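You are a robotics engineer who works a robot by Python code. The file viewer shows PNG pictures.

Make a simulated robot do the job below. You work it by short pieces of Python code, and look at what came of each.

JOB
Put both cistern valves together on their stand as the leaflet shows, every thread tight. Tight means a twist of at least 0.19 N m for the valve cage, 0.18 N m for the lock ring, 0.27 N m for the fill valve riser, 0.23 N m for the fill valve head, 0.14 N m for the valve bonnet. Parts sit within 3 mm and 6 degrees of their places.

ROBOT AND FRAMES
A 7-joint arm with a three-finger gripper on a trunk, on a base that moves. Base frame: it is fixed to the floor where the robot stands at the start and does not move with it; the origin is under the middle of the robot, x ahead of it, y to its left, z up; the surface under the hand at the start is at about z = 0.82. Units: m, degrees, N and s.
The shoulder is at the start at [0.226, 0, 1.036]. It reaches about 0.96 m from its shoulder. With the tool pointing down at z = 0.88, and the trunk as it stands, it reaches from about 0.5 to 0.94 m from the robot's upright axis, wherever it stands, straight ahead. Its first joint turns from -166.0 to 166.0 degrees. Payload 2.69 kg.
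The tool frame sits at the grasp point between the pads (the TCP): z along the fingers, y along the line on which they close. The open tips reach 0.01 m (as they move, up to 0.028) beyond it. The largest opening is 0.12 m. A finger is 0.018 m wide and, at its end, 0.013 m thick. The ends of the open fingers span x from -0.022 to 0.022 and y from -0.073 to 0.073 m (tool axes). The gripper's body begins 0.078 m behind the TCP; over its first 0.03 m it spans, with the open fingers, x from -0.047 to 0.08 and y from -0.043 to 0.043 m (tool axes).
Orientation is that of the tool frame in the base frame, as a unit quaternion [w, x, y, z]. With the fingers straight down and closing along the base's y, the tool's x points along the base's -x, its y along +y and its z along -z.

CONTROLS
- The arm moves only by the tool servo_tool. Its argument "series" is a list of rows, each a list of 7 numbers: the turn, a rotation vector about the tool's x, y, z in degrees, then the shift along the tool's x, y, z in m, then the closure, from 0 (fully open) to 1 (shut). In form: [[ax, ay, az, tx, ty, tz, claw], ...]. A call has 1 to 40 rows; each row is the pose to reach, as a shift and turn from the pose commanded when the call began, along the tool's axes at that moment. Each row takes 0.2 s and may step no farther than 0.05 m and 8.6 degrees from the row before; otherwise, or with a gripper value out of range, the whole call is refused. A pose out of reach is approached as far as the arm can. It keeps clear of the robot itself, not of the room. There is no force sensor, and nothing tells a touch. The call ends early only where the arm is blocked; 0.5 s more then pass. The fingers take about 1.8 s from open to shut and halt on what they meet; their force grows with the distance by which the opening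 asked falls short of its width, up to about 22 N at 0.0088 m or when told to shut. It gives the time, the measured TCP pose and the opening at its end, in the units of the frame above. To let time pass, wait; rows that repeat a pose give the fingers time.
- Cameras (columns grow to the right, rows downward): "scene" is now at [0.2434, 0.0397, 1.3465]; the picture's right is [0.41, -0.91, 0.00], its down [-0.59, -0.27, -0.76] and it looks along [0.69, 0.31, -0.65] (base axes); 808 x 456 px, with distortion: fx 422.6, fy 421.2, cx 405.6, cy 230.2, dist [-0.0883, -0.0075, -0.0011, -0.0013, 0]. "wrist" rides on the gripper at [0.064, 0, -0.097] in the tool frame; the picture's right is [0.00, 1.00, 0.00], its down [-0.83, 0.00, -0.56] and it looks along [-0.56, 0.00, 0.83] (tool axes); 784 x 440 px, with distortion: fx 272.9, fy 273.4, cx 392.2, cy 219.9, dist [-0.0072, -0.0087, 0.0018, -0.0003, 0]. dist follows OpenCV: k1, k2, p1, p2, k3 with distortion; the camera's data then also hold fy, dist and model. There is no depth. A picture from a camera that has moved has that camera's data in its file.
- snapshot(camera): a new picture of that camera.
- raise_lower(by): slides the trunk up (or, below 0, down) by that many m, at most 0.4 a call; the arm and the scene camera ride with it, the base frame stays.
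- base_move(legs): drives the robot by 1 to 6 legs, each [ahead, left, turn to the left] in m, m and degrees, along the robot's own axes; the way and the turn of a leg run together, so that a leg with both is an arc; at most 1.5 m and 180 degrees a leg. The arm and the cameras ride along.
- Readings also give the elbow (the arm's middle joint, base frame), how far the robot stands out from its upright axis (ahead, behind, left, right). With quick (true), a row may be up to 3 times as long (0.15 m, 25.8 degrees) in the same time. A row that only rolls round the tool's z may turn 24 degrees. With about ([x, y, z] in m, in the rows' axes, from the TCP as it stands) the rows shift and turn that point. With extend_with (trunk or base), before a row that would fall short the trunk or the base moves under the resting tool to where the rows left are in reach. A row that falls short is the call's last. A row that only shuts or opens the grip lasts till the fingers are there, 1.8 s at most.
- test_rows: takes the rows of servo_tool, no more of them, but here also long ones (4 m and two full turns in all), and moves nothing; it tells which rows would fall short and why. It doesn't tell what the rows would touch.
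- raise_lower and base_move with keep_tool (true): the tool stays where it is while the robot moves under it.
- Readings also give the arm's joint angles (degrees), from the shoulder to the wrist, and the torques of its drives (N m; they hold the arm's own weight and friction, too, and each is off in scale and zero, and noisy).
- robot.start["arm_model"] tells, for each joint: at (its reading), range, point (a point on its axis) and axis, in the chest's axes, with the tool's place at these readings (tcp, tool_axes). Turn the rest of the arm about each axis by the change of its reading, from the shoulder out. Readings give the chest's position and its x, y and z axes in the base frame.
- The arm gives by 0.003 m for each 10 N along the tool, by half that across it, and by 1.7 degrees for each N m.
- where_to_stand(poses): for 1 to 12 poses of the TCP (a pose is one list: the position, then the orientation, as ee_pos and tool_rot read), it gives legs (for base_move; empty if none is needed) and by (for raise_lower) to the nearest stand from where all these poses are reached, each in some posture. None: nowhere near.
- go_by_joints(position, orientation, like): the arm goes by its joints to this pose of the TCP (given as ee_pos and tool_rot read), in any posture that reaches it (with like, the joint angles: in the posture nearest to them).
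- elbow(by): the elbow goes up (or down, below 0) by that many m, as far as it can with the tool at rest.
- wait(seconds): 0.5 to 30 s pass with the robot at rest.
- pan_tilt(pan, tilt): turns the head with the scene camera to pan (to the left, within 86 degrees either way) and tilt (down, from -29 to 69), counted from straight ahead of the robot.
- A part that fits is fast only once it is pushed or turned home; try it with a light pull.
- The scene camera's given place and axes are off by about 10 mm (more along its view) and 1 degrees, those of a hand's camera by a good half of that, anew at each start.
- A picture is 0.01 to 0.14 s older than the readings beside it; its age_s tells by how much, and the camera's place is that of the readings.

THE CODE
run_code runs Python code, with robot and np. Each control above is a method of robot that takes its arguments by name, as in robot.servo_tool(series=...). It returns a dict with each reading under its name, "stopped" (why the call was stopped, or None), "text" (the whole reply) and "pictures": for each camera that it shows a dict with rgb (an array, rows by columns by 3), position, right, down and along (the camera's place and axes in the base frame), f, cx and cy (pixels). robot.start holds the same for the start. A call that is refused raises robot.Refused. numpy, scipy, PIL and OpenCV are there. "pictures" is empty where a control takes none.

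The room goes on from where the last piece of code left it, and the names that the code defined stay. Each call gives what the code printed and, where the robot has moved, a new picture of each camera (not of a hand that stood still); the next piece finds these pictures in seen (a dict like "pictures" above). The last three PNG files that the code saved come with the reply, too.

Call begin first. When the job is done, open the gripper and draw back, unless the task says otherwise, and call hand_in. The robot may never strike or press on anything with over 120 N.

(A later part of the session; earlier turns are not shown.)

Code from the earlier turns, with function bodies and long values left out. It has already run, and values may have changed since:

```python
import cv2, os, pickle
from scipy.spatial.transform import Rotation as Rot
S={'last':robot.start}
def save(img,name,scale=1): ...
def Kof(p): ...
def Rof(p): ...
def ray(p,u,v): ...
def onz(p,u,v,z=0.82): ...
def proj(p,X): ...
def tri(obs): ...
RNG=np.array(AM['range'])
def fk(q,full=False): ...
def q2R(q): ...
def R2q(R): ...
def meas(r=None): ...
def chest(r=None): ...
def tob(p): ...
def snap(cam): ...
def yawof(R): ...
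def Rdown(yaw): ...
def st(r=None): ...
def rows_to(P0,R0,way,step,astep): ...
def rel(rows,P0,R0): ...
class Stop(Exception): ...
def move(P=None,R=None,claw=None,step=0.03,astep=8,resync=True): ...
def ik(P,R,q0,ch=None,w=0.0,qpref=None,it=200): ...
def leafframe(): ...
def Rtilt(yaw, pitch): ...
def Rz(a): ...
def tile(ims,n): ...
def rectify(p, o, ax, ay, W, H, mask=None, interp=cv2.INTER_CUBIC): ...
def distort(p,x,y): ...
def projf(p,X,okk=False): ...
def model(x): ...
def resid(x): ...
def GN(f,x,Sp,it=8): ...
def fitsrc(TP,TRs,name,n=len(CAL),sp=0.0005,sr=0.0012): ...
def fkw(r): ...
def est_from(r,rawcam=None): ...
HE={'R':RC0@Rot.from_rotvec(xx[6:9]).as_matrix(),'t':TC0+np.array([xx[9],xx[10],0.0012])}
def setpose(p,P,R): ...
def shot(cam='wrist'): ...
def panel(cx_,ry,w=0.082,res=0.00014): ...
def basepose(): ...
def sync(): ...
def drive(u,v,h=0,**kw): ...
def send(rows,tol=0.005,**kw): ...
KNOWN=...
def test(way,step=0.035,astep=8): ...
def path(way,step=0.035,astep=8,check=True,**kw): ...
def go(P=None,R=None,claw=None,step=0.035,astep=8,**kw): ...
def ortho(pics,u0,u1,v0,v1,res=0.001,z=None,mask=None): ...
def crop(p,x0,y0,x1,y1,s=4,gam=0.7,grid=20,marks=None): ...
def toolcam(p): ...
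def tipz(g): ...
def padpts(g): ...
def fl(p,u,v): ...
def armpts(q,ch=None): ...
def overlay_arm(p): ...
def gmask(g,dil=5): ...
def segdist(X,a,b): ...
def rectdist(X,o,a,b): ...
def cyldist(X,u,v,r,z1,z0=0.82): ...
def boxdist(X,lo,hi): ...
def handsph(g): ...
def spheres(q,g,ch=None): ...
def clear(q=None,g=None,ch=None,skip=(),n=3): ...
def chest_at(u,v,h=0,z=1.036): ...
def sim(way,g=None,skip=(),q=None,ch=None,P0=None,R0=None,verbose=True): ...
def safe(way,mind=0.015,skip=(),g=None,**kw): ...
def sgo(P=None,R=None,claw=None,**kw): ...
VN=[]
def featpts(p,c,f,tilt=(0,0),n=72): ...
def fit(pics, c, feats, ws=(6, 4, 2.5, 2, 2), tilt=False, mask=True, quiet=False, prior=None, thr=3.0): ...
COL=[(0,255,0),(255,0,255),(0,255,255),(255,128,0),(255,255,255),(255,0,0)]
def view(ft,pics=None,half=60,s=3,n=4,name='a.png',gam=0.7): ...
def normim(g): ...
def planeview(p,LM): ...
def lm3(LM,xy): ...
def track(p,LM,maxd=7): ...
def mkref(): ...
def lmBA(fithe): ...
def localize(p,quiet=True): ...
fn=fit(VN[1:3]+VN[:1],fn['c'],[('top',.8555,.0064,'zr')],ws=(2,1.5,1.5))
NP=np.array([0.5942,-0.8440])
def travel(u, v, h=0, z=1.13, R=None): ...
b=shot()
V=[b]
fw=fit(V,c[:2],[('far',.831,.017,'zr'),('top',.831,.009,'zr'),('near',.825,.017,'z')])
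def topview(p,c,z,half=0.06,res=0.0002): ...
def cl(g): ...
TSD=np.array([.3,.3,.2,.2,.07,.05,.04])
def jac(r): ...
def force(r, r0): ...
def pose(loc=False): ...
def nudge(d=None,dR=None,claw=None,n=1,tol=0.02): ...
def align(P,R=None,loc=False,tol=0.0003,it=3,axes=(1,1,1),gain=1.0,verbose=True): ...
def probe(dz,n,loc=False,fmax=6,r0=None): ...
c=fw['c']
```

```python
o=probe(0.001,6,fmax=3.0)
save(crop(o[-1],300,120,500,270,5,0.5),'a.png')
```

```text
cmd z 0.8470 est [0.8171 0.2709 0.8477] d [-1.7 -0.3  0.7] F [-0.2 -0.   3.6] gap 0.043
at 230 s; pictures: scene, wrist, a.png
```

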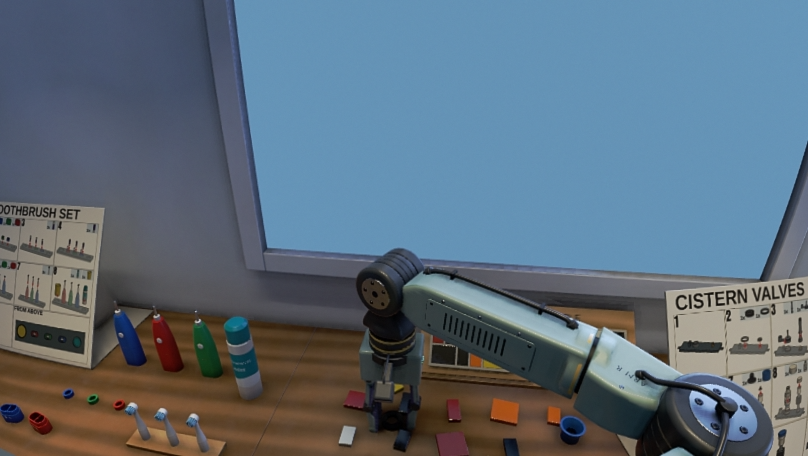

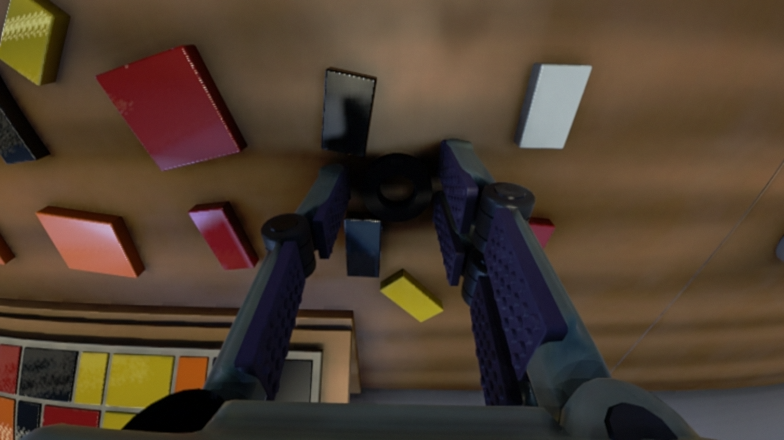

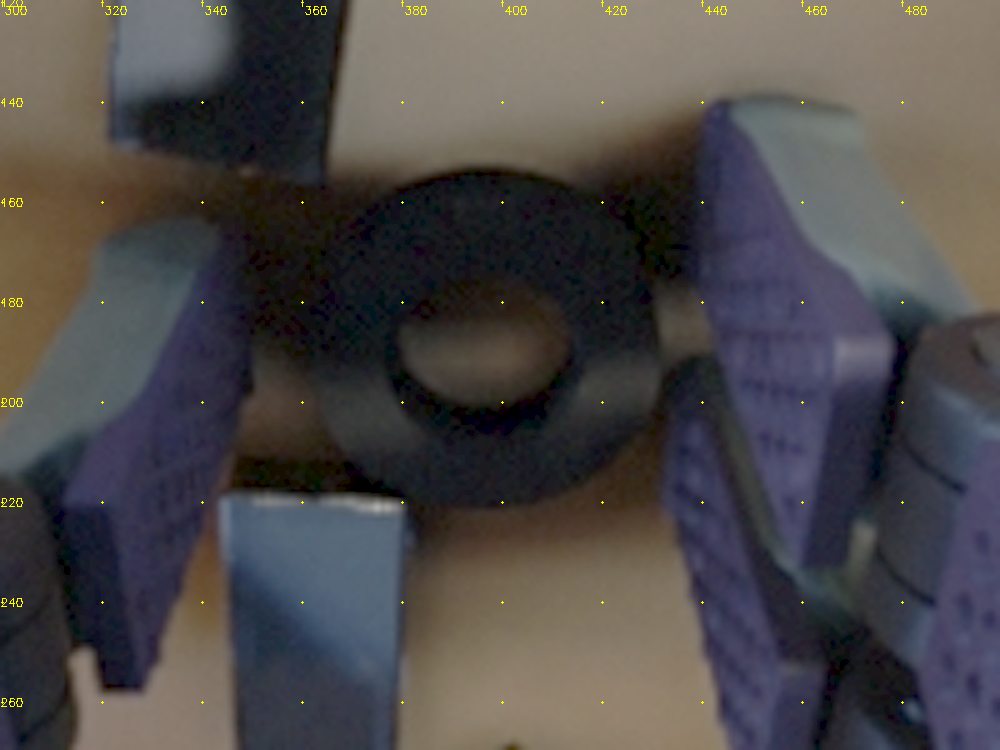

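```python
ZT=0.823
def tipz(g):
    L=0.0513;return 0.0252-L*(1-np.sqrt(1-((g/2-0.021)/L)**2))
def grip(g,hold=2):
    r=send([(S['P'],S['R'],cl(g))],tol=0.02)
    r=robot.wait(seconds=0.5);S['last']=r;print('gap',r['finger_gap']);return r
nudge([0.0005,0.0012,0.002]);p=pose();print(p['eP'])
grip(0.024)
nudge([0,0,0.02],n=4);nudge([0,0,0.05],n=3);p=pose();st()
def held(p):
    # the picture in a frame that rides with the tool: x=tool x, y=-tool y, z=-tool z
    q=dict(p);M=np.diag([1.,-1,-1]);q['position']=M@HE['t'];q['right'],q['down'],q['along']=(M@HE['R']).T;return q
fh=fit([held(p)],[0,0],[('far',-0.0195,.0168,'z'),('near',-.0255,.0168,'z')],mask=False);view(fh,half=60,s=6,gam=0.5)
```

```text
[0.818  0.2719 0.849 ]
gap 0.0327
t 234.3 P [0.8191 0.2716 0.9196] yaw 179.9 zax [ 0.002 -0.001 -1.   ] gap 0.0327 stop None
   j [39.7, 98.5, -78.9, 103.9, 101.0, -98.5, 63.1] tau [0.41, 16.57, 10.66, -0.82, 0.3, 0.01, 0.09] base [0.116 0.198] -3.1 elb [ 0.627 -0.029  1.097] trunk [-0.611, 0.002]
c [-0.0012 -0.0006] tilt  [('far', np.float64(-0.0211), 0.0168), ('near', np.float64(-0.0287), 0.0168)] med px 0.10 n 75
at 234 s; pictures: scene, wrist, a.png
```

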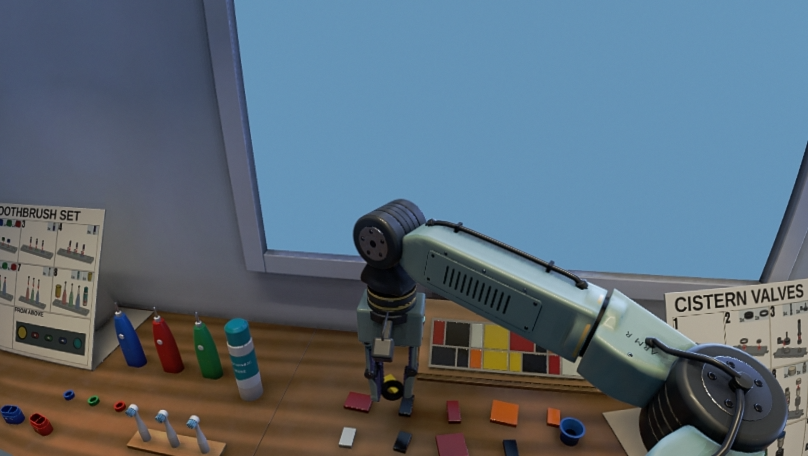

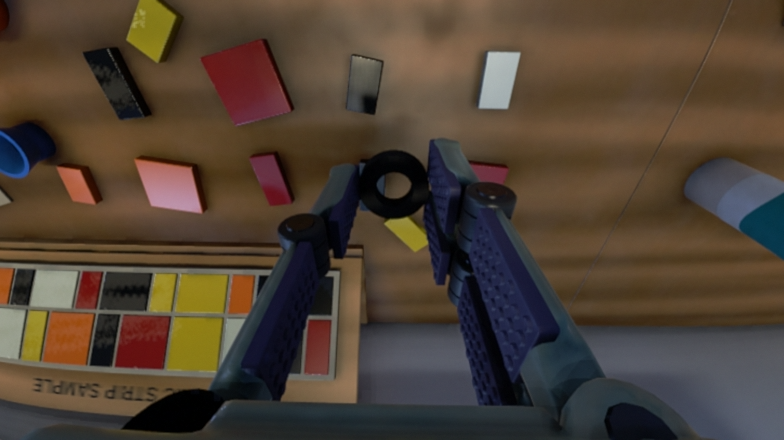

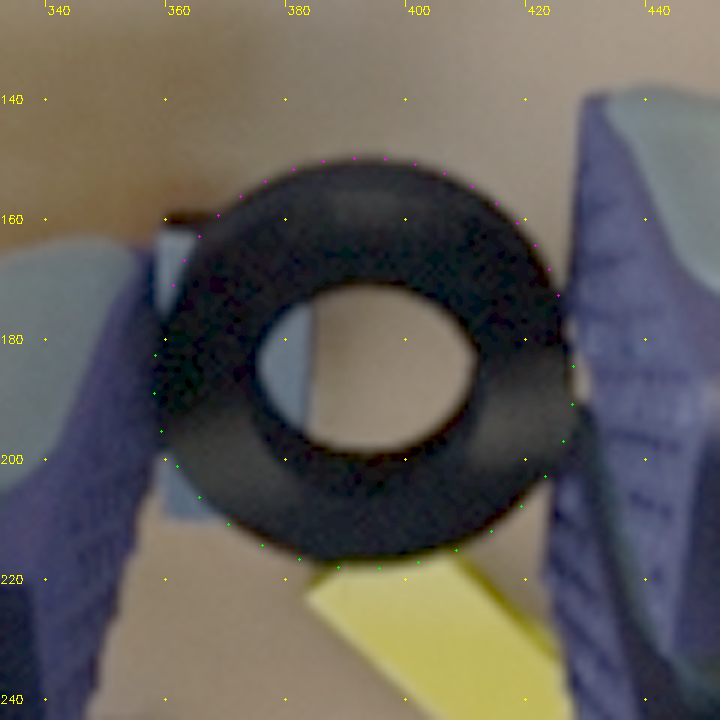

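```python
fh=fit([held(p)],[0,0],[('far',-0.0197,.0168,'r'),('near',-.026,.0168,'r'),('near',-.0197,.009,'r'),('far',-.026,.009,'r')],mask=False)
HW=fh['c']
def tcp_for(target,hc,R,z):
    # TCP place that puts the held axis (held-frame xy) over target xy, for an upright tool
    d=R@np.array([hc[0],-hc[1],0]);return np.array([target[0]-d[0],target[1]-d[1],z])
travel(0.04,-0.93)
r=robot.pan_tilt(pan=12,tilt=48);S['last']=r
P=tcp_for(NP,HW,Rdown(180),0.89)
sim([([P[0],P[1],1.0],Rdown(180),None),([P[0],P[1],0.862],None,None)],skip=('stand',))
safe([([P[0],P[1],1.0],Rdown(180),None),(P,None,None)])
p=align(P,Rdown(180),loc=True);st();print(clear(skip=('stand',)))
fh=fit([held(p)],HW,[('far',-0.0197,.0168,''),('near',-.026,.0168,'')],mask=False)
def ring(c,z,r,n=48):
    a=np.linspace(0,2*np.pi,n,endpoint=False);return np.stack([c[0]+r*np.cos(a),c[1]+r*np.sin(a),np.full(n,z)],1)
save(crop(p,330,120,460,240,6,0.5,marks=[(projf(p,ring(NP,.856,.0066)),COL[0])]),'a.png')
```

```text
c [-0.0002 -0.0007] tilt  [('far', -0.0197, np.float64(0.0168)), ('near', -0.026, np.float64(0.0167)), ('near', -0.0197, np.float64(0.0088)), ('far', -0.026, np.float64(0.0088))] med px 0.15 n 149
t 246.8 P [ 0.6177 -0.8373  1.1302] yaw -177.3 zax [ 0.001 -0.003 -1.   ] gap 0.0327 stop None
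   j [46.8, 117.7, -57.0, 104.5, 127.5, -110.6, 70.4] tau [1.38, 12.05, 8.53, -3.86, 0.31, 0.02, 0.08] base [ 0.034 -0.937] -0.2 elb [ 0.494 -1.143  1.22 ] trunk [-0.612, 0.001]
sim [(0.062, 'riser', 'fore'), (0.064, 'soap', 'fing'), (0.112, 'rib1', 'hand')] q [ 52. 100. -83. 133. 102. -88.  81.] err 0.0
  align err [-0.73  0.06 -0.35] 0.32 nloc 19
  align err [ 0.4  -0.61 -0.33] 0.38 nloc 16
  align err [ 0.05  0.94 -0.1 ] 0.33 nloc 18
  align err [-0.34 -0.25  0.48] 0.32 nloc 16
t 251.8 P [ 0.5939 -0.844   0.8895] yaw 179.6 zax [ 0.001  0.002 -1.   ] gap 0.0327 stop None
   j [52.2, 101.3, -79.0, 132.1, 105.7, -90.2, 81.3] tau [0.84, 13.01, 9.53, -1.52, 0.43, 0.02, 0.01] base [ 0.034 -0.937] -0.2 elb [ 0.506 -1.194  1.112] trunk [-0.612, 0.001]
[(0.076, 'soap', 'fing'), (0.083, 'riser', 'fore'), (0.112, 'rib1', 'hand')]
c [-0.0003 -0.0008] tilt  [('far', -0.0197, 0.0168), ('near', -0.026, 0.0168)] med px 0.21 n 68
at 252 s; pictures: scene, wrist, a.png
```

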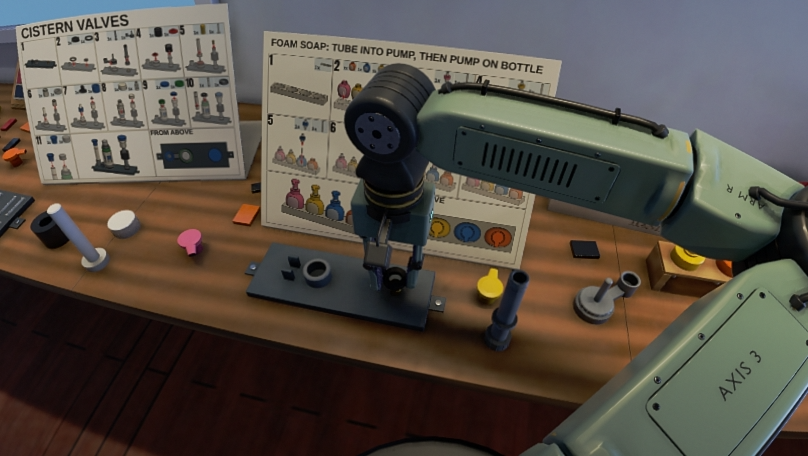

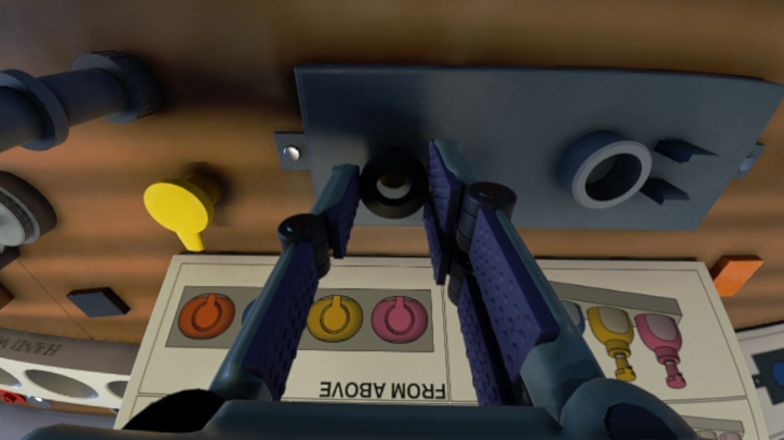

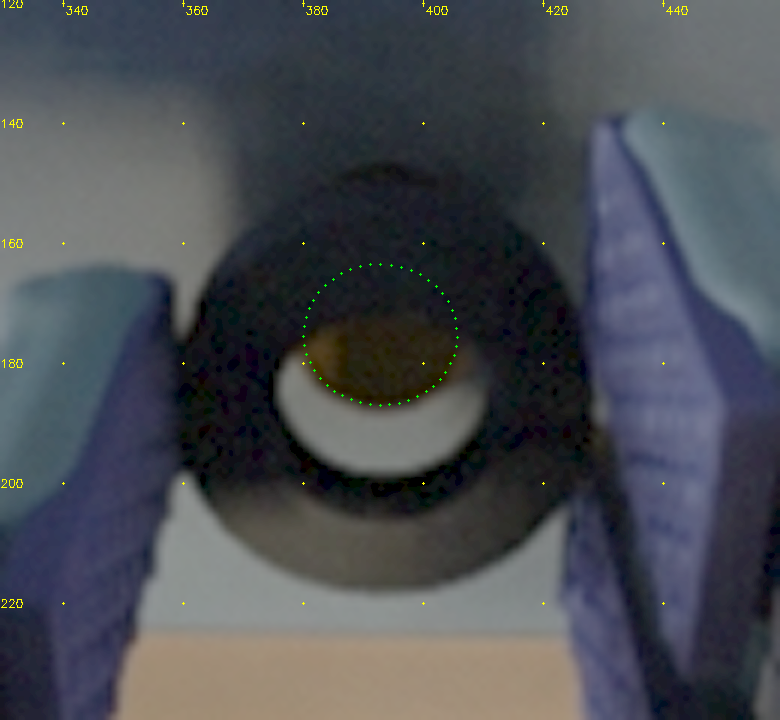

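```python
def descend(xy,zend,step=0.003,fmax=4,loc=True,gain=0.5,r0=None,zcorr=-1,nmax=40,verbose=True):
    # lower to the measured height zend, steering sideways to xy while above zcorr; stop on force
    r0=r0 or S['last'];p=pose(loc);S['Fl']=[]
    for i in range(nmax):
        e=np.array(xy)-p['eP'][:2];dz=min(step,p['eP'][2]-zend)
        if dz<0.0004: break
        e=np.clip(e*gain,-.001,.001) if p['eP'][2]>zcorr else np.zeros(2)
        r=nudge([e[0],e[1],-dz]);p=pose(loc);F=force(r,r0);S['Fl'].append(F)
        if verbose: print('z %.4f'%p['eP'][2],'xy err',((p['eP'][:2]-xy)*1e3).round(1),'lag',((p['eP']-S['P'])*1e3).round(1),'F',F.round(1),'n',p.get('nloc'))
        if F[2]>fmax: print('contact');break
    return p
p=descend(P[:2],0.866,0.003);p=descend(P[:2],0.858,0.001,fmax=3)
save(crop(p,330,120,460,240,6,0.5,marks=[(projf(p,ring(NP,.856,.0066)),COL[0])]),'a.png')
```

```text
z 0.8862 xy err [ 0. -0.] lag [ 0.5 -0.3 -0. ] F [-0.6 -0.5  1.8] n 12
z 0.8840 xy err [ 0.2 -0.1] lag [ 0.6 -0.4  0.7] F [-0.1 -0.5  0.9] n 13
z 0.8796 xy err [-0.4 -0. ] lag [ 0.2 -0.3 -0.6] F [-0.  -0.   0.4] n 13
z 0.8776 xy err [-0.4 -0.1] lag [-0.  -0.4  0.4] F [-0.1 -0.4  2.9] n 12
z 0.8745 xy err [-0.5  0.1] lag [-0.4 -0.2  0.3] F [-0.2 -0.4  1.6] n 12
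z 0.8715 xy err [-0.4 -0.6] lag [-0.5 -0.9  0.3] F [-0.3  0.5  1. ] n 12
z 0.8682 xy err [-0.   0.2] lag [-0.3 -0.4  0. ] F [-1.1 -1.   1. ] n 12
z 0.8662 xy err [-0.2  0.4] lag [-0.5 -0.1  0.2] F [-0.6 -0.5  1.5] n 0
z 0.8649 xy err [-0.2  0.3] lag [-0.6 -0.  -0.1] F [ 0.3  0.1 -0. ] n 12
z 0.8638 xy err [ 0.  -0.1] lag [-0.5 -0.2 -0.2] F [-2.3  0.3 -0.6] n 13
z 0.8637 xy err [ 0.1 -0.1] lag [-0.4 -0.2  0.7] F [-2.7 -0.4  2.5] n 13
z 0.8630 xy err [ 0.1 -0. ] lag [-0.4 -0.2  1. ] F [-0.2  2.3  1.4] n 12
z 0.8629 xy err [ 0.  -0.1] lag [-0.4 -0.3  1.9] F [-0.5  0.8  7.2] n 12
contact
at 259 s; pictures: scene, wrist, a.png
```

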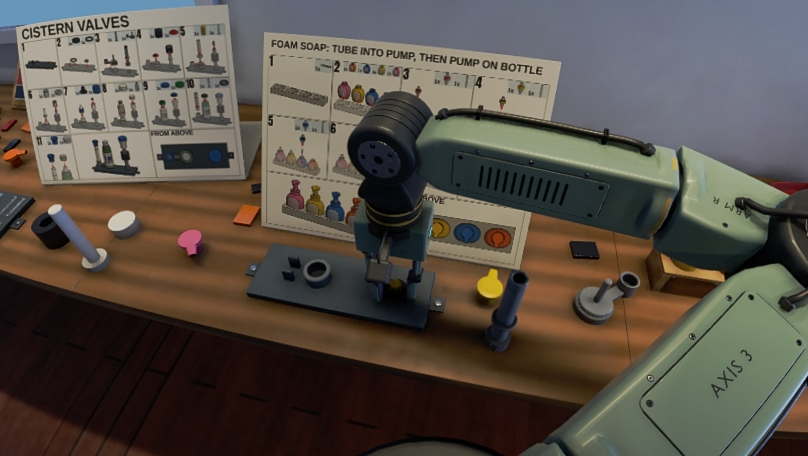

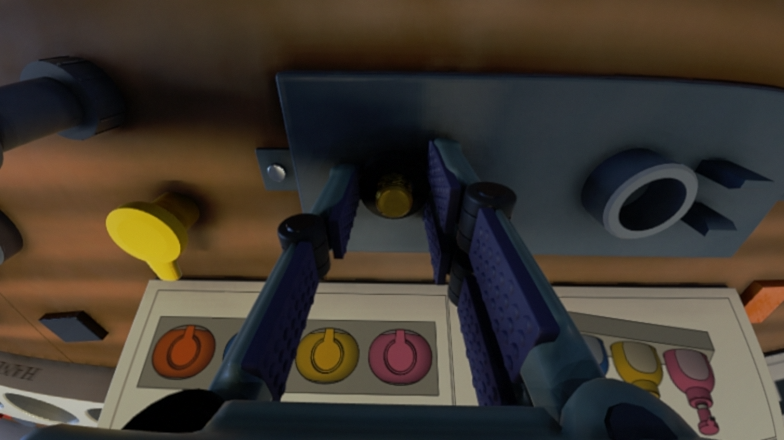

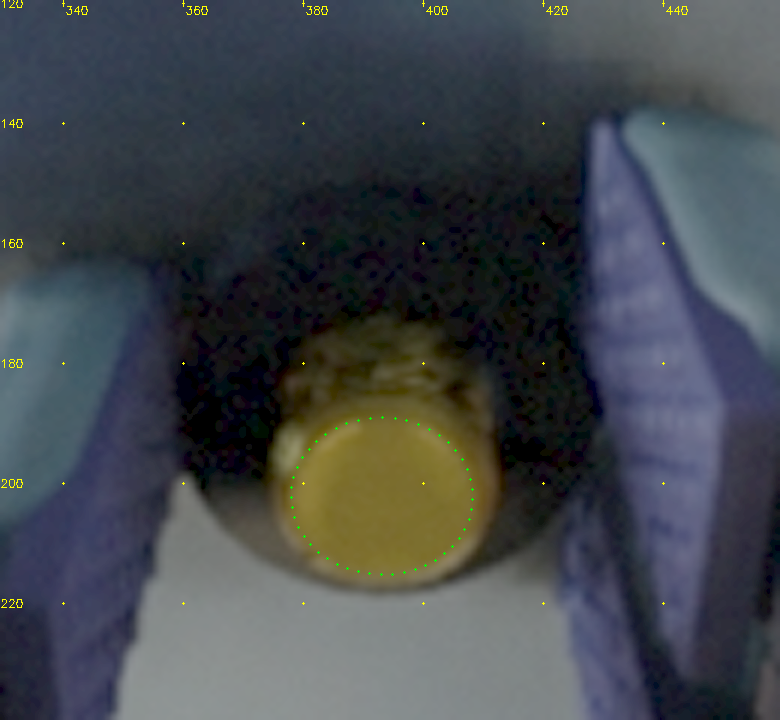

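```python
ZP=0.837
nudge([0,0,0.0015]);grip(0.046);nudge([0,0,0.05],n=4);p=pose(True)
save(crop(p,330,90,460,210,5,0.5),'a.png')
def bestposture(P,R,ch,g,skip=()):
    out=[]
    for j2 in (100,110,118,124):
        q0=[30,j2,-90,70,100,-90,60]
        q,e=ik(P,R,q0,ch,w=0.3,qpref=None,it=60)
        # walk along the null space to the wished j2
        for k in range(25):
            p_,R_,pts,axs=fk(q,True);J=np.vstack([np.cross(axs,p_-pts).T,axs.T]);nv=np.linalg.svd(J)[2][-1]
            d=np.clip((j2-q[1])/(nv[1] if abs(nv[1])>.05 else .05*np.sign(nv[1])),-4,4)
            qn,en=ik(P,R,np.clip(q+d*nv,RNG[:,0],RNG[:,1]),ch,it=8)
            if en>1e-3 or abs(d)<.3: break
            q,e=qn,en
        if e<1e-3: out.append((clear(q,g,ch,skip,2),q.round(0)))
    return out
for bu in (0.08,0.13,0.17):
  for bv in (-0.4,-0.55,-0.7,-0.85,-1.0):
    o=bestposture([0.94,-0.745,0.849],Rdown(180),chest_at(bu,bv),0.064)
    if o: print(bu,bv,[a[0][0][0] for a in o],o[-1])
```

```text
gap 0.0458
0.08 -0.4 [-0.031, -0.031, -0.031, -0.031] ([(-0.031, 'soap', 'fore'), (0.031, 'rib0', 'fore')], array([  33.,  100., -147.,   15.,  148.,  -87.,  -24.]))
0.08 -0.55 [-0.038, -0.021, -0.007, -0.005] ([(-0.005, 'soap', 'fore'), (0.036, 'wall', 'hand')], array([  32.,  119., -147.,   58.,  149.,  -69.,   -3.]))
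0.08 -0.7 [-0.036, -0.017, -0.005, 0.005] ([(0.005, 'soap', 'fore'), (0.036, 'wall', 'hand')], array([  22.,  124., -147.,   68.,  150.,  -64.,   12.]))
0.08 -0.85 [-0.034, -0.016, -0.0, 0.005] ([(0.005, 'soap', 'fore'), (0.036, 'wall', 'hand')], array([   8.,  123., -147.,   65.,  150.,  -65.,   25.]))
0.08 -1.0 [-0.039, -0.016, -0.006, -0.006] ([(-0.006, 'soap', 'fore'), (0.036, 'wall', 'hand')], array([  -9.,  115., -147.,   49.,  149.,  -73.,   34.]))
0.13 -0.4 [-0.039, -0.021, -0.009, -0.009] ([(-0.009, 'soap', 'fore'), (0.036, 'wall', 'hand')], array([  44.,  116., -147.,   51.,  149.,  -72.,  -18.]))
0.13 -0.55 [-0.035, -0.02, -0.006, 0.004] ([(0.004, 'soap', 'fore'), (0.036, 'wall', 'hand')], array([  43.,  124., -137.,   74.,  141.,  -64.,    4.]))
0.13 -0.7 [-0.039, -0.017, -0.001, 0.007] ([(0.007, 'soap', 'fore'), (0.036, 'wall', 'hand')], array([  36.,  124., -128.,   83.,  133.,  -64.,   24.]))
0.13 -0.85 [-0.037, -0.012, 0.004, 0.013] ([(0.013, 'soap', 'fore'), (0.036, 'wall', 'hand')], array([  20.,  124., -130.,   81.,  135.,  -64.,   37.]))
0.13 -1.0 [-0.038, -0.009, 0.006, 0.014] ([(0.014, 'soap', 'fore'), (0.036, 'wall', 'hand')], array([  -6.,  124., -147.,   67.,  150.,  -65.,   40.]))
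0.17 -0.4 [-0.039, -0.021, -0.006, 0.003] ([(0.003, 'soap', 'fore'), (0.036, 'wall', 'hand')], array([  49.,  123., -147.,   65.,  150.,  -66.,  -17.]))
0.17 -0.55 [-0.032, -0.019, -0.005, 0.005] ([(0.005, 'soap', 'fore'), (0.036, 'wall', 'hand')], array([  53.,  124., -126.,   85.,  132.,  -64.,   10.]))
0.17 -0.7 [-0.035, -0.016, 0.001, 0.01] ([(0.01, 'soap', 'fore'), (0.036, 'wall', 'hand')], array([  44.,  124., -120.,   93.,  127.,  -64.,   31.]))
0.17 -0.85 [-0.038, -0.009, 0.009, 0.018] ([(0.018, 'soap', 'fore'), (0.036, 'wall', 'hand')], array([  27.,  124., -121.,   91.,  128.,  -64.,   45.]))
0.17 -1.0 [-0.04, -0.003, 0.014, 0.022] ([(0.022, 'soap', 'fore'), (0.036, 'wall', 'hand')], array([   3.,  124., -132.,   78.,  137.,  -64.,   51.]))
at 262 s; pictures: scene, wrist, a.png
```

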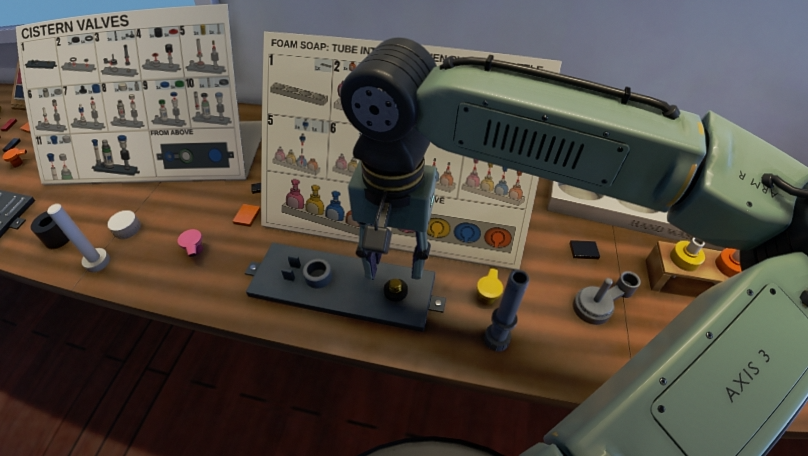

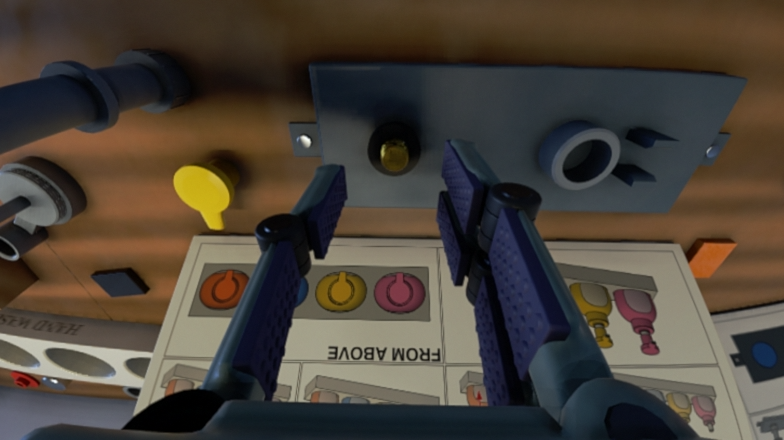

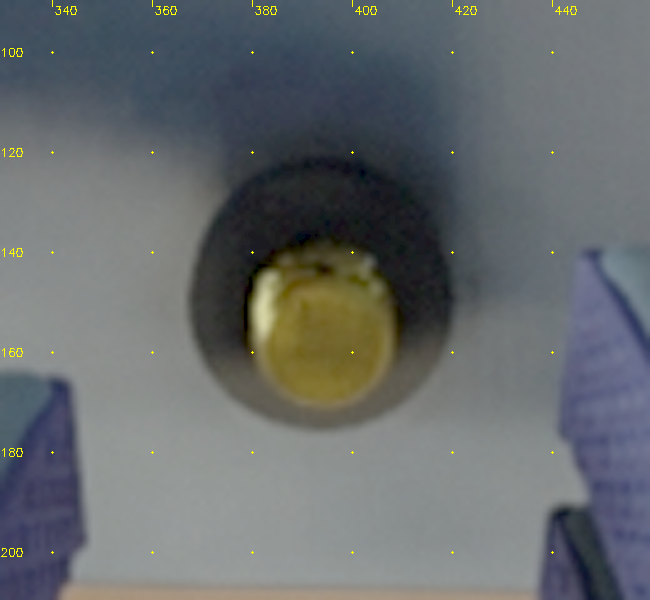

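```python
sgo([0.6,-0.8,1.06],Rdown(180))
safe([([0.62,-0.8,1.06],Rdown(270),0.0),([0.62,-0.85,1.06],Rdown(355),None)]);a=shot();st()
sgo([0.62,-0.72,1.04],Rtilt(390,15));b=shot();st()
save(np.vstack([crop(a,0,0,784,440,1.5,0.6,40),crop(b,0,0,784,440,1.5,0.6,40)]),'a.png')
```

```text
t 268.8 P [ 0.6214 -0.8534  1.0593] yaw -4.7 zax [-0.003  0.003 -1.   ] gap 0.1199 stop None
   j [48.5, 108.6, -59.9, 113.9, 120.8, -107.8, -99.9] tau [0.22, 14.22, 9.2, -3.0, 0.36, -0.08, 0.1] base [ 0.034 -0.937] -0.2 elb [ 0.507 -1.171  1.166] trunk [-0.612, 0.001]
t 270.2 P [ 0.6172 -0.7202  1.0408] yaw 30.2 zax [-0.228 -0.135 -0.964] gap 0.1199 stop None
   j [20.6, 110.3, -72.9, 96.0, 125.4, -113.3, -125.0] tau [0.8, 15.82, 10.09, -2.12, 0.54, -0.19, 0.11] base [ 0.034 -0.937] -0.2 elb [ 0.584 -1.022  1.168] trunk [-0.612, 0.001]
at 270 s; pictures: scene, wrist, a.png
```

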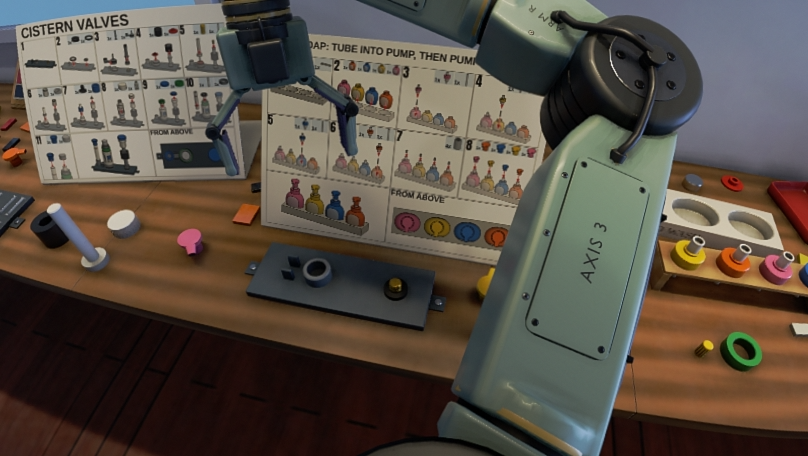

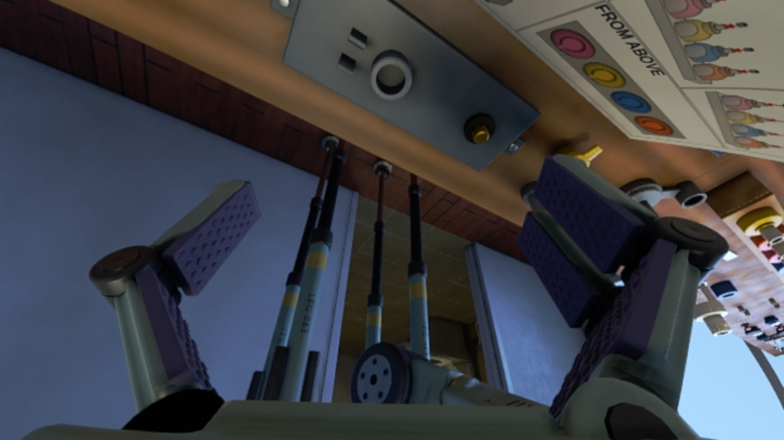

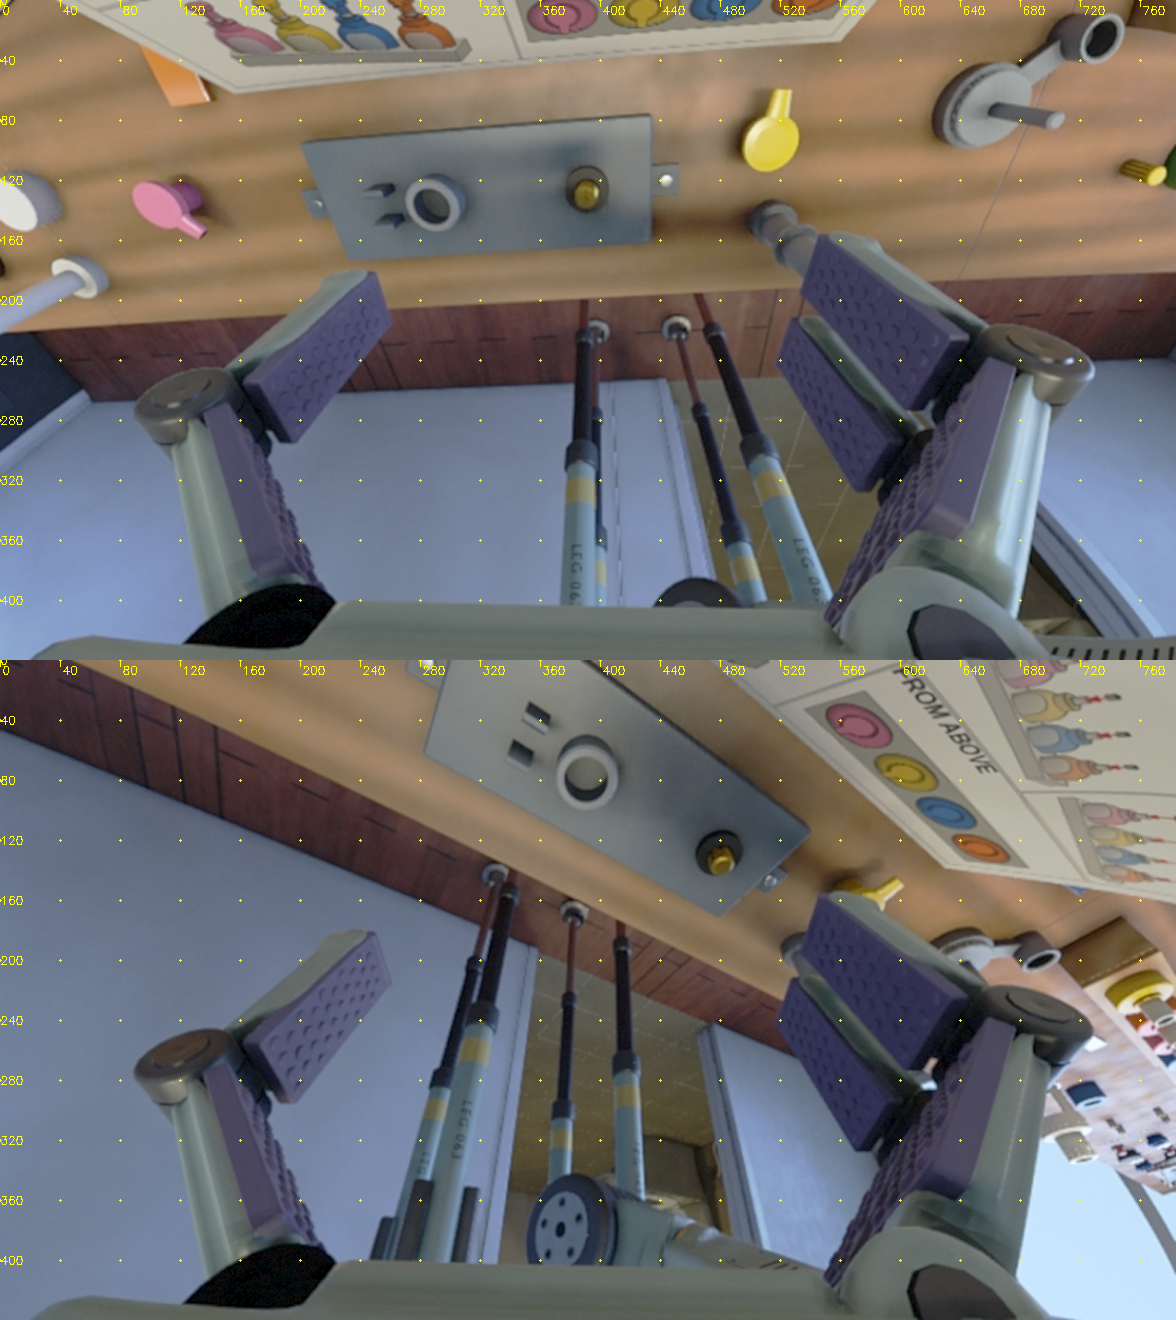

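```python
sgo([0.62,-0.8,1.13],Rdown(270),cl(0.066))
sgo([0.64,-0.82,1.15],Rdown(270))
drive(0.155,-1.0)
r=robot.pan_tilt(pan=30,tilt=25);S['last']=r
sgo([0.935,-0.745,1.14],Rdown(270));st();a=shot()
for z in (1.05,0.98,0.92,0.85):
    o=bestposture([0.94,-0.745,z],Rdown(270),chest(),0.066);print(z,o[-1])
def mark_scene(p):
    return overlay_arm(p)
```

```text
t 276.0 P [ 0.7629 -0.8829  1.1496] yaw -89.9 zax [-0.001  0.002 -1.   ] gap 0.066 stop None
   j [41.9, 120.1, -59.7, 96.8, 126.5, -111.9, -19.5] tau [0.55, 13.39, 8.31, -3.87, 0.38, -0.04, 0.04] base [ 0.156 -1.003] -0.1 elb [ 0.628 -1.181  1.23 ] trunk [-0.612, 0.001]
t 279.7 P [ 0.935  -0.7443  1.1419] yaw -89.9 zax [-0.001  0.002 -1.   ] gap 0.066 stop None
   j [-1.3, 119.1, -83.6, 41.2, 106.0, -115.5, -42.2] tau [0.19, 22.52, 6.27, -0.85, 0.41, 0.01, 0.11] base [ 0.155 -1.001] 0.2 elb [ 0.694 -0.96   1.212] trunk [-0.612, 0.001]
1.05 ([(0.028, 'wall', 'fing'), (0.054, 'soap', 'fing')], array([   6.,  124., -105.,   59.,  127.,  -96.,  -40.]))
0.98 ([(0.028, 'wall', 'fing'), (0.053, 'riser', 'upper')], array([   7.,  124., -113.,   67.,  130.,  -85.,  -39.]))
0.92 ([(0.028, 'wall', 'fing'), (0.052, 'riser', 'upper')], array([   6.,  124., -122.,   72.,  134.,  -76.,  -40.]))
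0.85 ([(0.019, 'soap', 'fore'), (0.028, 'wall', 'fing')], array([   1.,  124., -136.,   75.,  140.,  -65.,  -42.]))
at 280 s; pictures: scene, wrist
```

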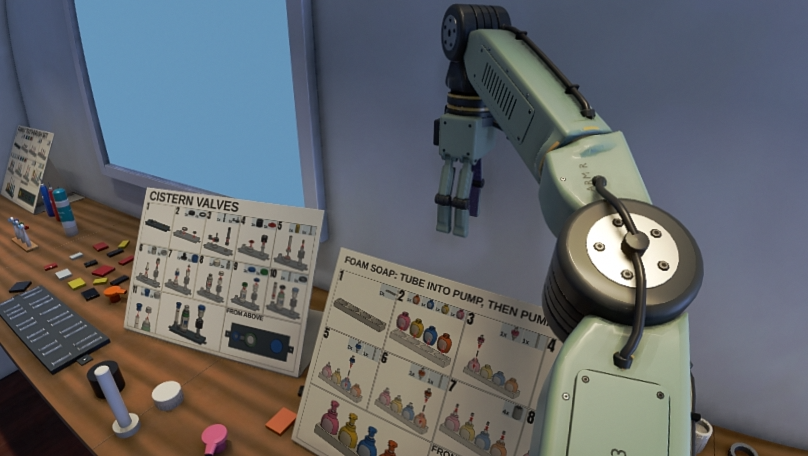

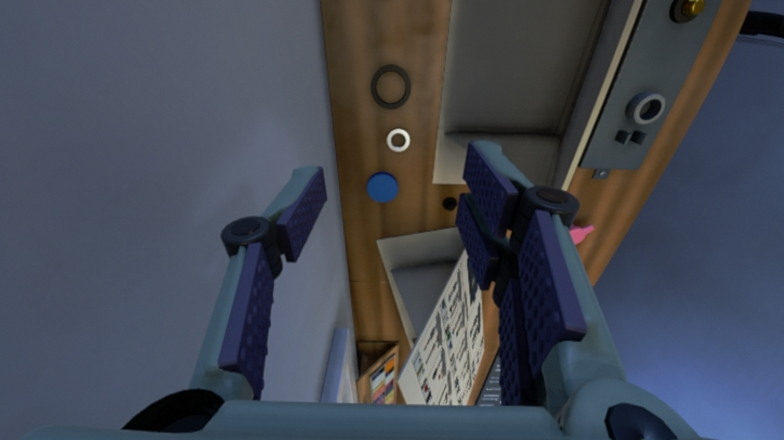

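```python
def elb(by=0.1):
    r=robot.elbow(by=by);S['last']=r
    ex_=[l for l in r['text'].split('\n') if l.split(':')[0] not in KNOWN]
    P,R=est_from(r);print('elbow z',r['elbow'][2],'j',np.round(r['joint angles']),'dP',((P-S['P'])*1e3).round(1),ex_,r['stopped'],clear())
print(onz(a,391,87,0.828),onz(a,333,130,ZT),onz(a,321,10,ZT))
V=[]
for z in (1.07,1.01,0.96):
    sgo([0.938,-0.745,z],Rdown(270));print(np.round(S['last']['joint angles']));elb(0.1);V.append(shot())
```

```text
[ 0.9401 -0.7447  0.828 ] [ 1.027  -0.6837  0.823 ] [ 1.0261 -0.829   0.823 ]
[   6.  114.  -83.   56.  107. -108.  -36.]
elbow z 1.2237 j [   5.  122. -100.   56.  123. -100.  -40.] dP [0.7 1.4 0.4] ['out of reach, approached as far as the arm can: row 1'] None [(0.029, 'wall', 'fing'), (0.053, 'riser', 'upper'), (0.055, 'soap', 'fing')]
[ 10. 114. -92.  65. 113. -98. -34.]
elbow z 1.2215 j [   8.  124. -108.   65.  128.  -90.  -39.] dP [-0.8  0.9  0.8] ['out of reach, approached as far as the arm can: row 1'] None [(0.031, 'wall', 'fing'), (0.054, 'riser', 'upper'), (0.061, 'soap', 'fing')]
[  10.  116. -102.   69.  119.  -89.  -34.]
elbow z 1.2191 j [   8.  123. -114.   69.  129.  -83.  -38.] dP [0.1 2.  1.3] ['out of reach, approached as far as the arm can: row 1'] None [(0.03, 'wall', 'fing'), (0.051, 'riser', 'upper'), (0.063, 'soap', 'hand')]
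at 285 s; pictures: scene, wrist
```

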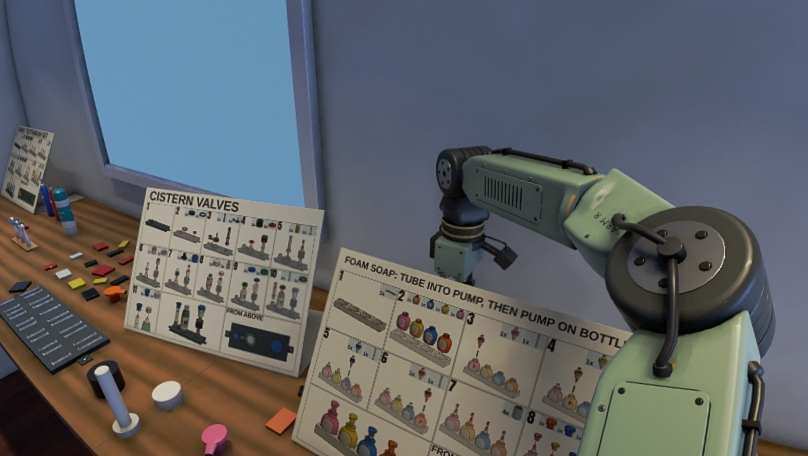

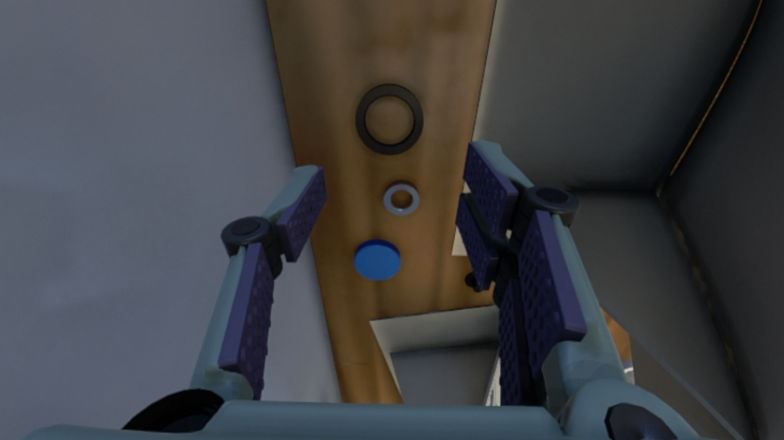

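```python
def elb(by=0.1,verbose=True):
    r=robot.elbow(by=by);S['last']=r
    P,R=est_from(r)
    if verbose or r['stopped']: print('elbow z',r['elbow'][2],'j',np.round(r['joint angles']),'dP',((P-S['P'])*1e3).round(1),r['stopped'],clear(n=2))
    if r['stopped']: raise Stop(r['stopped'])
for P in ([0.94,-0.76,0.93],[0.94,-0.72,0.905],[0.94,-0.745,0.885]):
    sgo(P,Rdown(270));elb(0.1);V.append(shot())
fg=fit(V[2:],[0.940,-0.745],[('far',.829,.027,'zr'),('near',.829,.0205,'r'),('far',ZT,.0205,'r'),('near',ZT,.027,'r')]);a1=view(fg,half=60,s=3,name=None)
fr=fit(V[2:],onz(V[2],401,200,.83)[:2],[('far',.833,.0175,'zr'),('top',.833,.011,'zr'),('near',ZT,.0175,'')]);a2=view(fr,half=60,s=3,name=None)
save(np.vstack([a1,a2]),'a.png')
save(shot('scene')['rgb'][100:350,330:730],'b.png',3)
```

```text
elbow z 1.2142 j [  10.  122. -116.   73.  129.  -79.  -38.] dP [-0.5  3.6 -0.8] None [(0.029, 'wall', 'fing'), (0.051, 'riser', 'upper')]
elbow z 1.2118 j [   1.  123. -126.   69.  136.  -75.  -40.] dP [0.4 1.4 2.8] None [(0.028, 'wall', 'fing'), (0.05, 'riser', 'upper')]
elbow z 1.2142 j [   5.  122. -125.   73.  133.  -72.  -39.] dP [-0.5  2.   3. ] None [(0.029, 'wall', 'fing'), (0.04, 'soap', 'fore')]
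c [ 0.941 -0.744] tilt  [('far', np.float64(0.829), np.float64(0.0278)), ('near', 0.829, np.float64(0.0202)), ('far', 0.823, np.float64(0.02)), ('near', 0.823, np.float64(0.0279))] med px 0.33 n 583
c [ 0.9287 -0.6676] tilt  [('far', np.float64(0.8249), np.float64(0.0177)), ('top', np.float64(0.8234), np.float64(0.0108)), ('near', 0.823, 0.0175)] med px 0.36 n 582
at 290 s; pictures: scene, wrist, a.png, b.png
```

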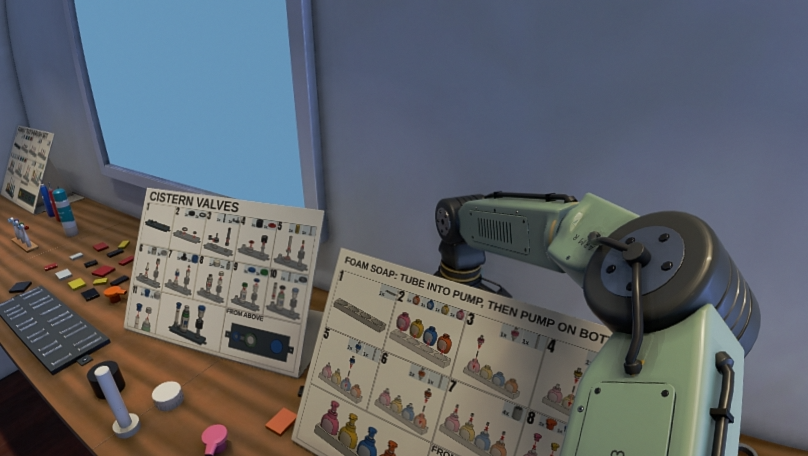

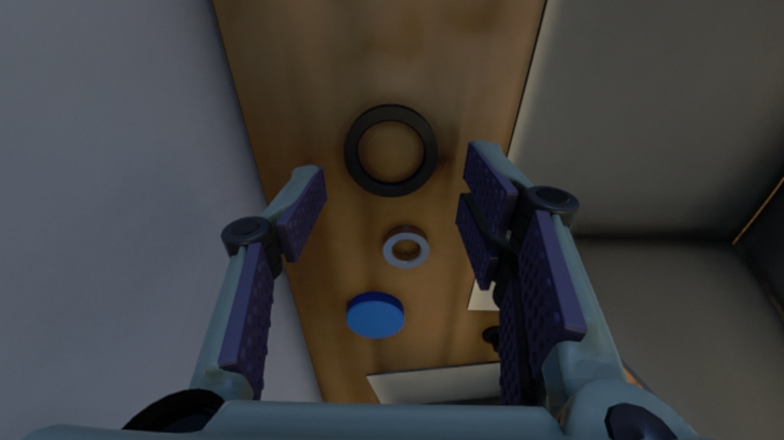

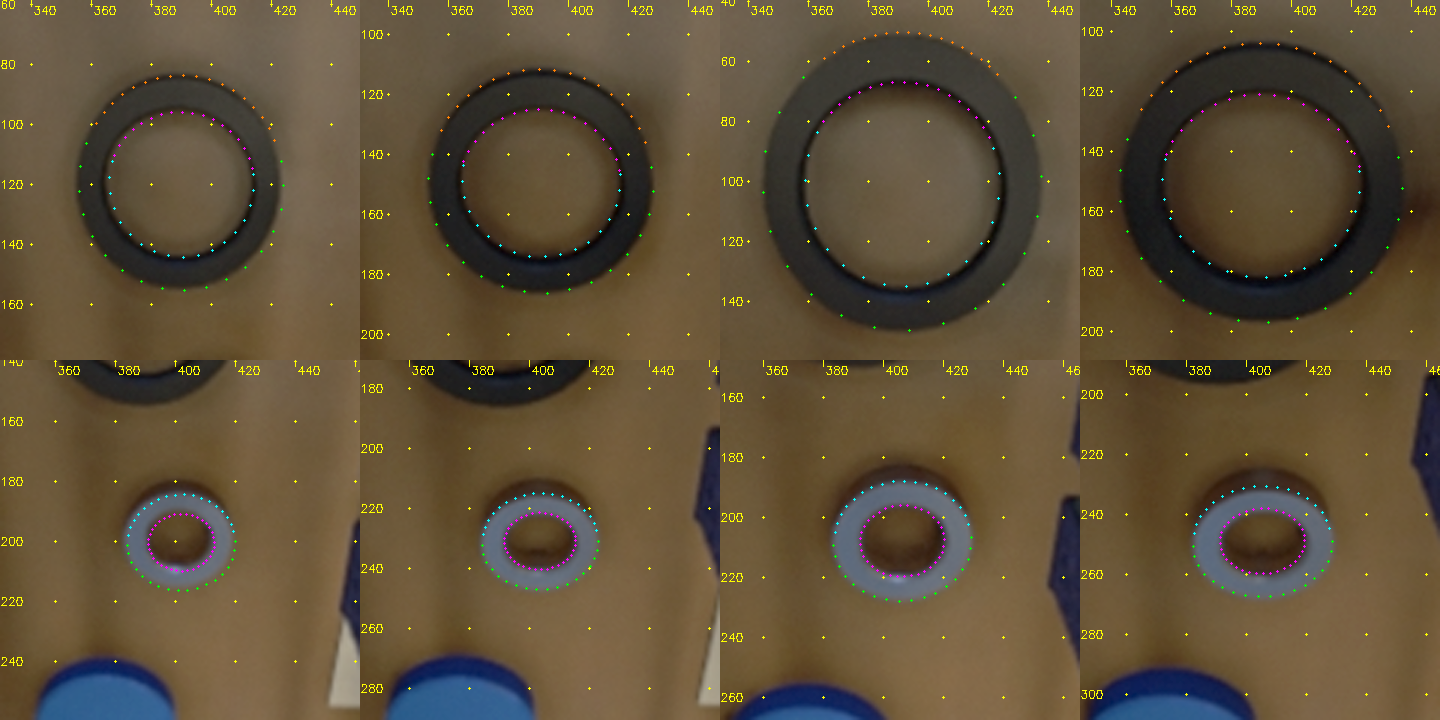

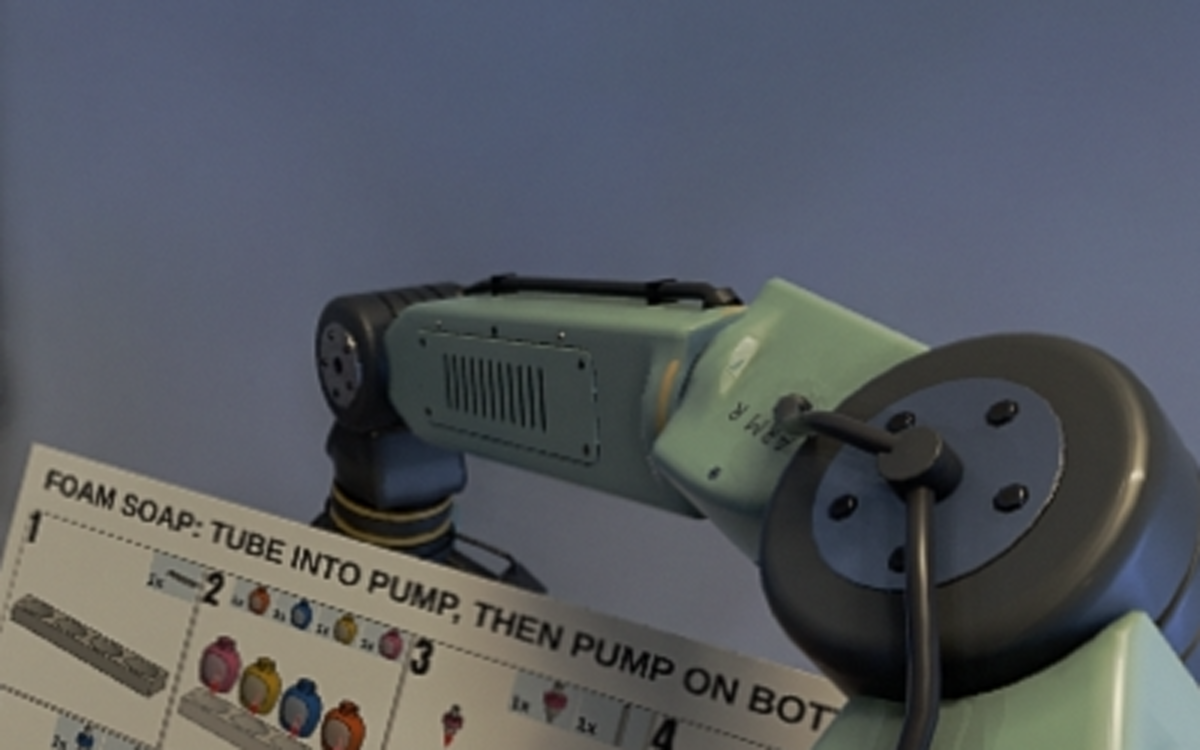

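```python
c=fg['c'];p=pose();d=np.r_[c,0.866]-p['eP'];nudge(d,n=3);elb();p=pose()
d=np.r_[c,0.856]-p['eP'];nudge(d,n=3);elb()
p=descend(c,0.849,0.0025,fmax=5,loc=False,gain=0.7);print(clear(n=2))
fg2=fit([p],c,[('far',.829,.0278,''),('near',.829,.0203,''),('far',ZT,.0202,''),('near',ZT,.0278,'')]);print(p['eP']);view(fg2,half=80,s=4)
```

```text
elbow z 1.2115 j [   2.  123. -132.   74.  138.  -68.  -42.] dP [1.  0.9 0.4] None [(0.026, 'wall', 'fing'), (0.027, 'soap', 'fore')]
elbow z 1.2081 j [   3.  122. -130.   74.  136.  -67.  -40.] dP [-0.3  1.   1.9] None [(0.022, 'soap', 'fore'), (0.028, 'wall', 'fing')]
z 0.8537 xy err [-0.3  0.2] lag [-0.2  1.1  0.6] F [-0.1 -0.4  0.4] n None
z 0.8510 xy err [ 0.  -0.6] lag [-0.1  0.4  0.4] F [ 0.4 -0.4 -0.3] n None
z 0.8482 xy err [-0.5  0.4] lag [-0.6  1.  -0.4] F [ 0.1 -0.9 -0.5] n None
[(0.014, 'soap', 'fore'), (0.027, 'wall', 'fing')]
c [ 0.9403 -0.7437] tilt  [('far', 0.829, 0.0278), ('near', 0.829, 0.0203), ('far', 0.823, 0.0202), ('near', 0.823, 0.0278)] med px 0.34 n 146
[ 0.9405 -0.7436  0.8482]
at 295 s; pictures: scene, wrist, a.png
```

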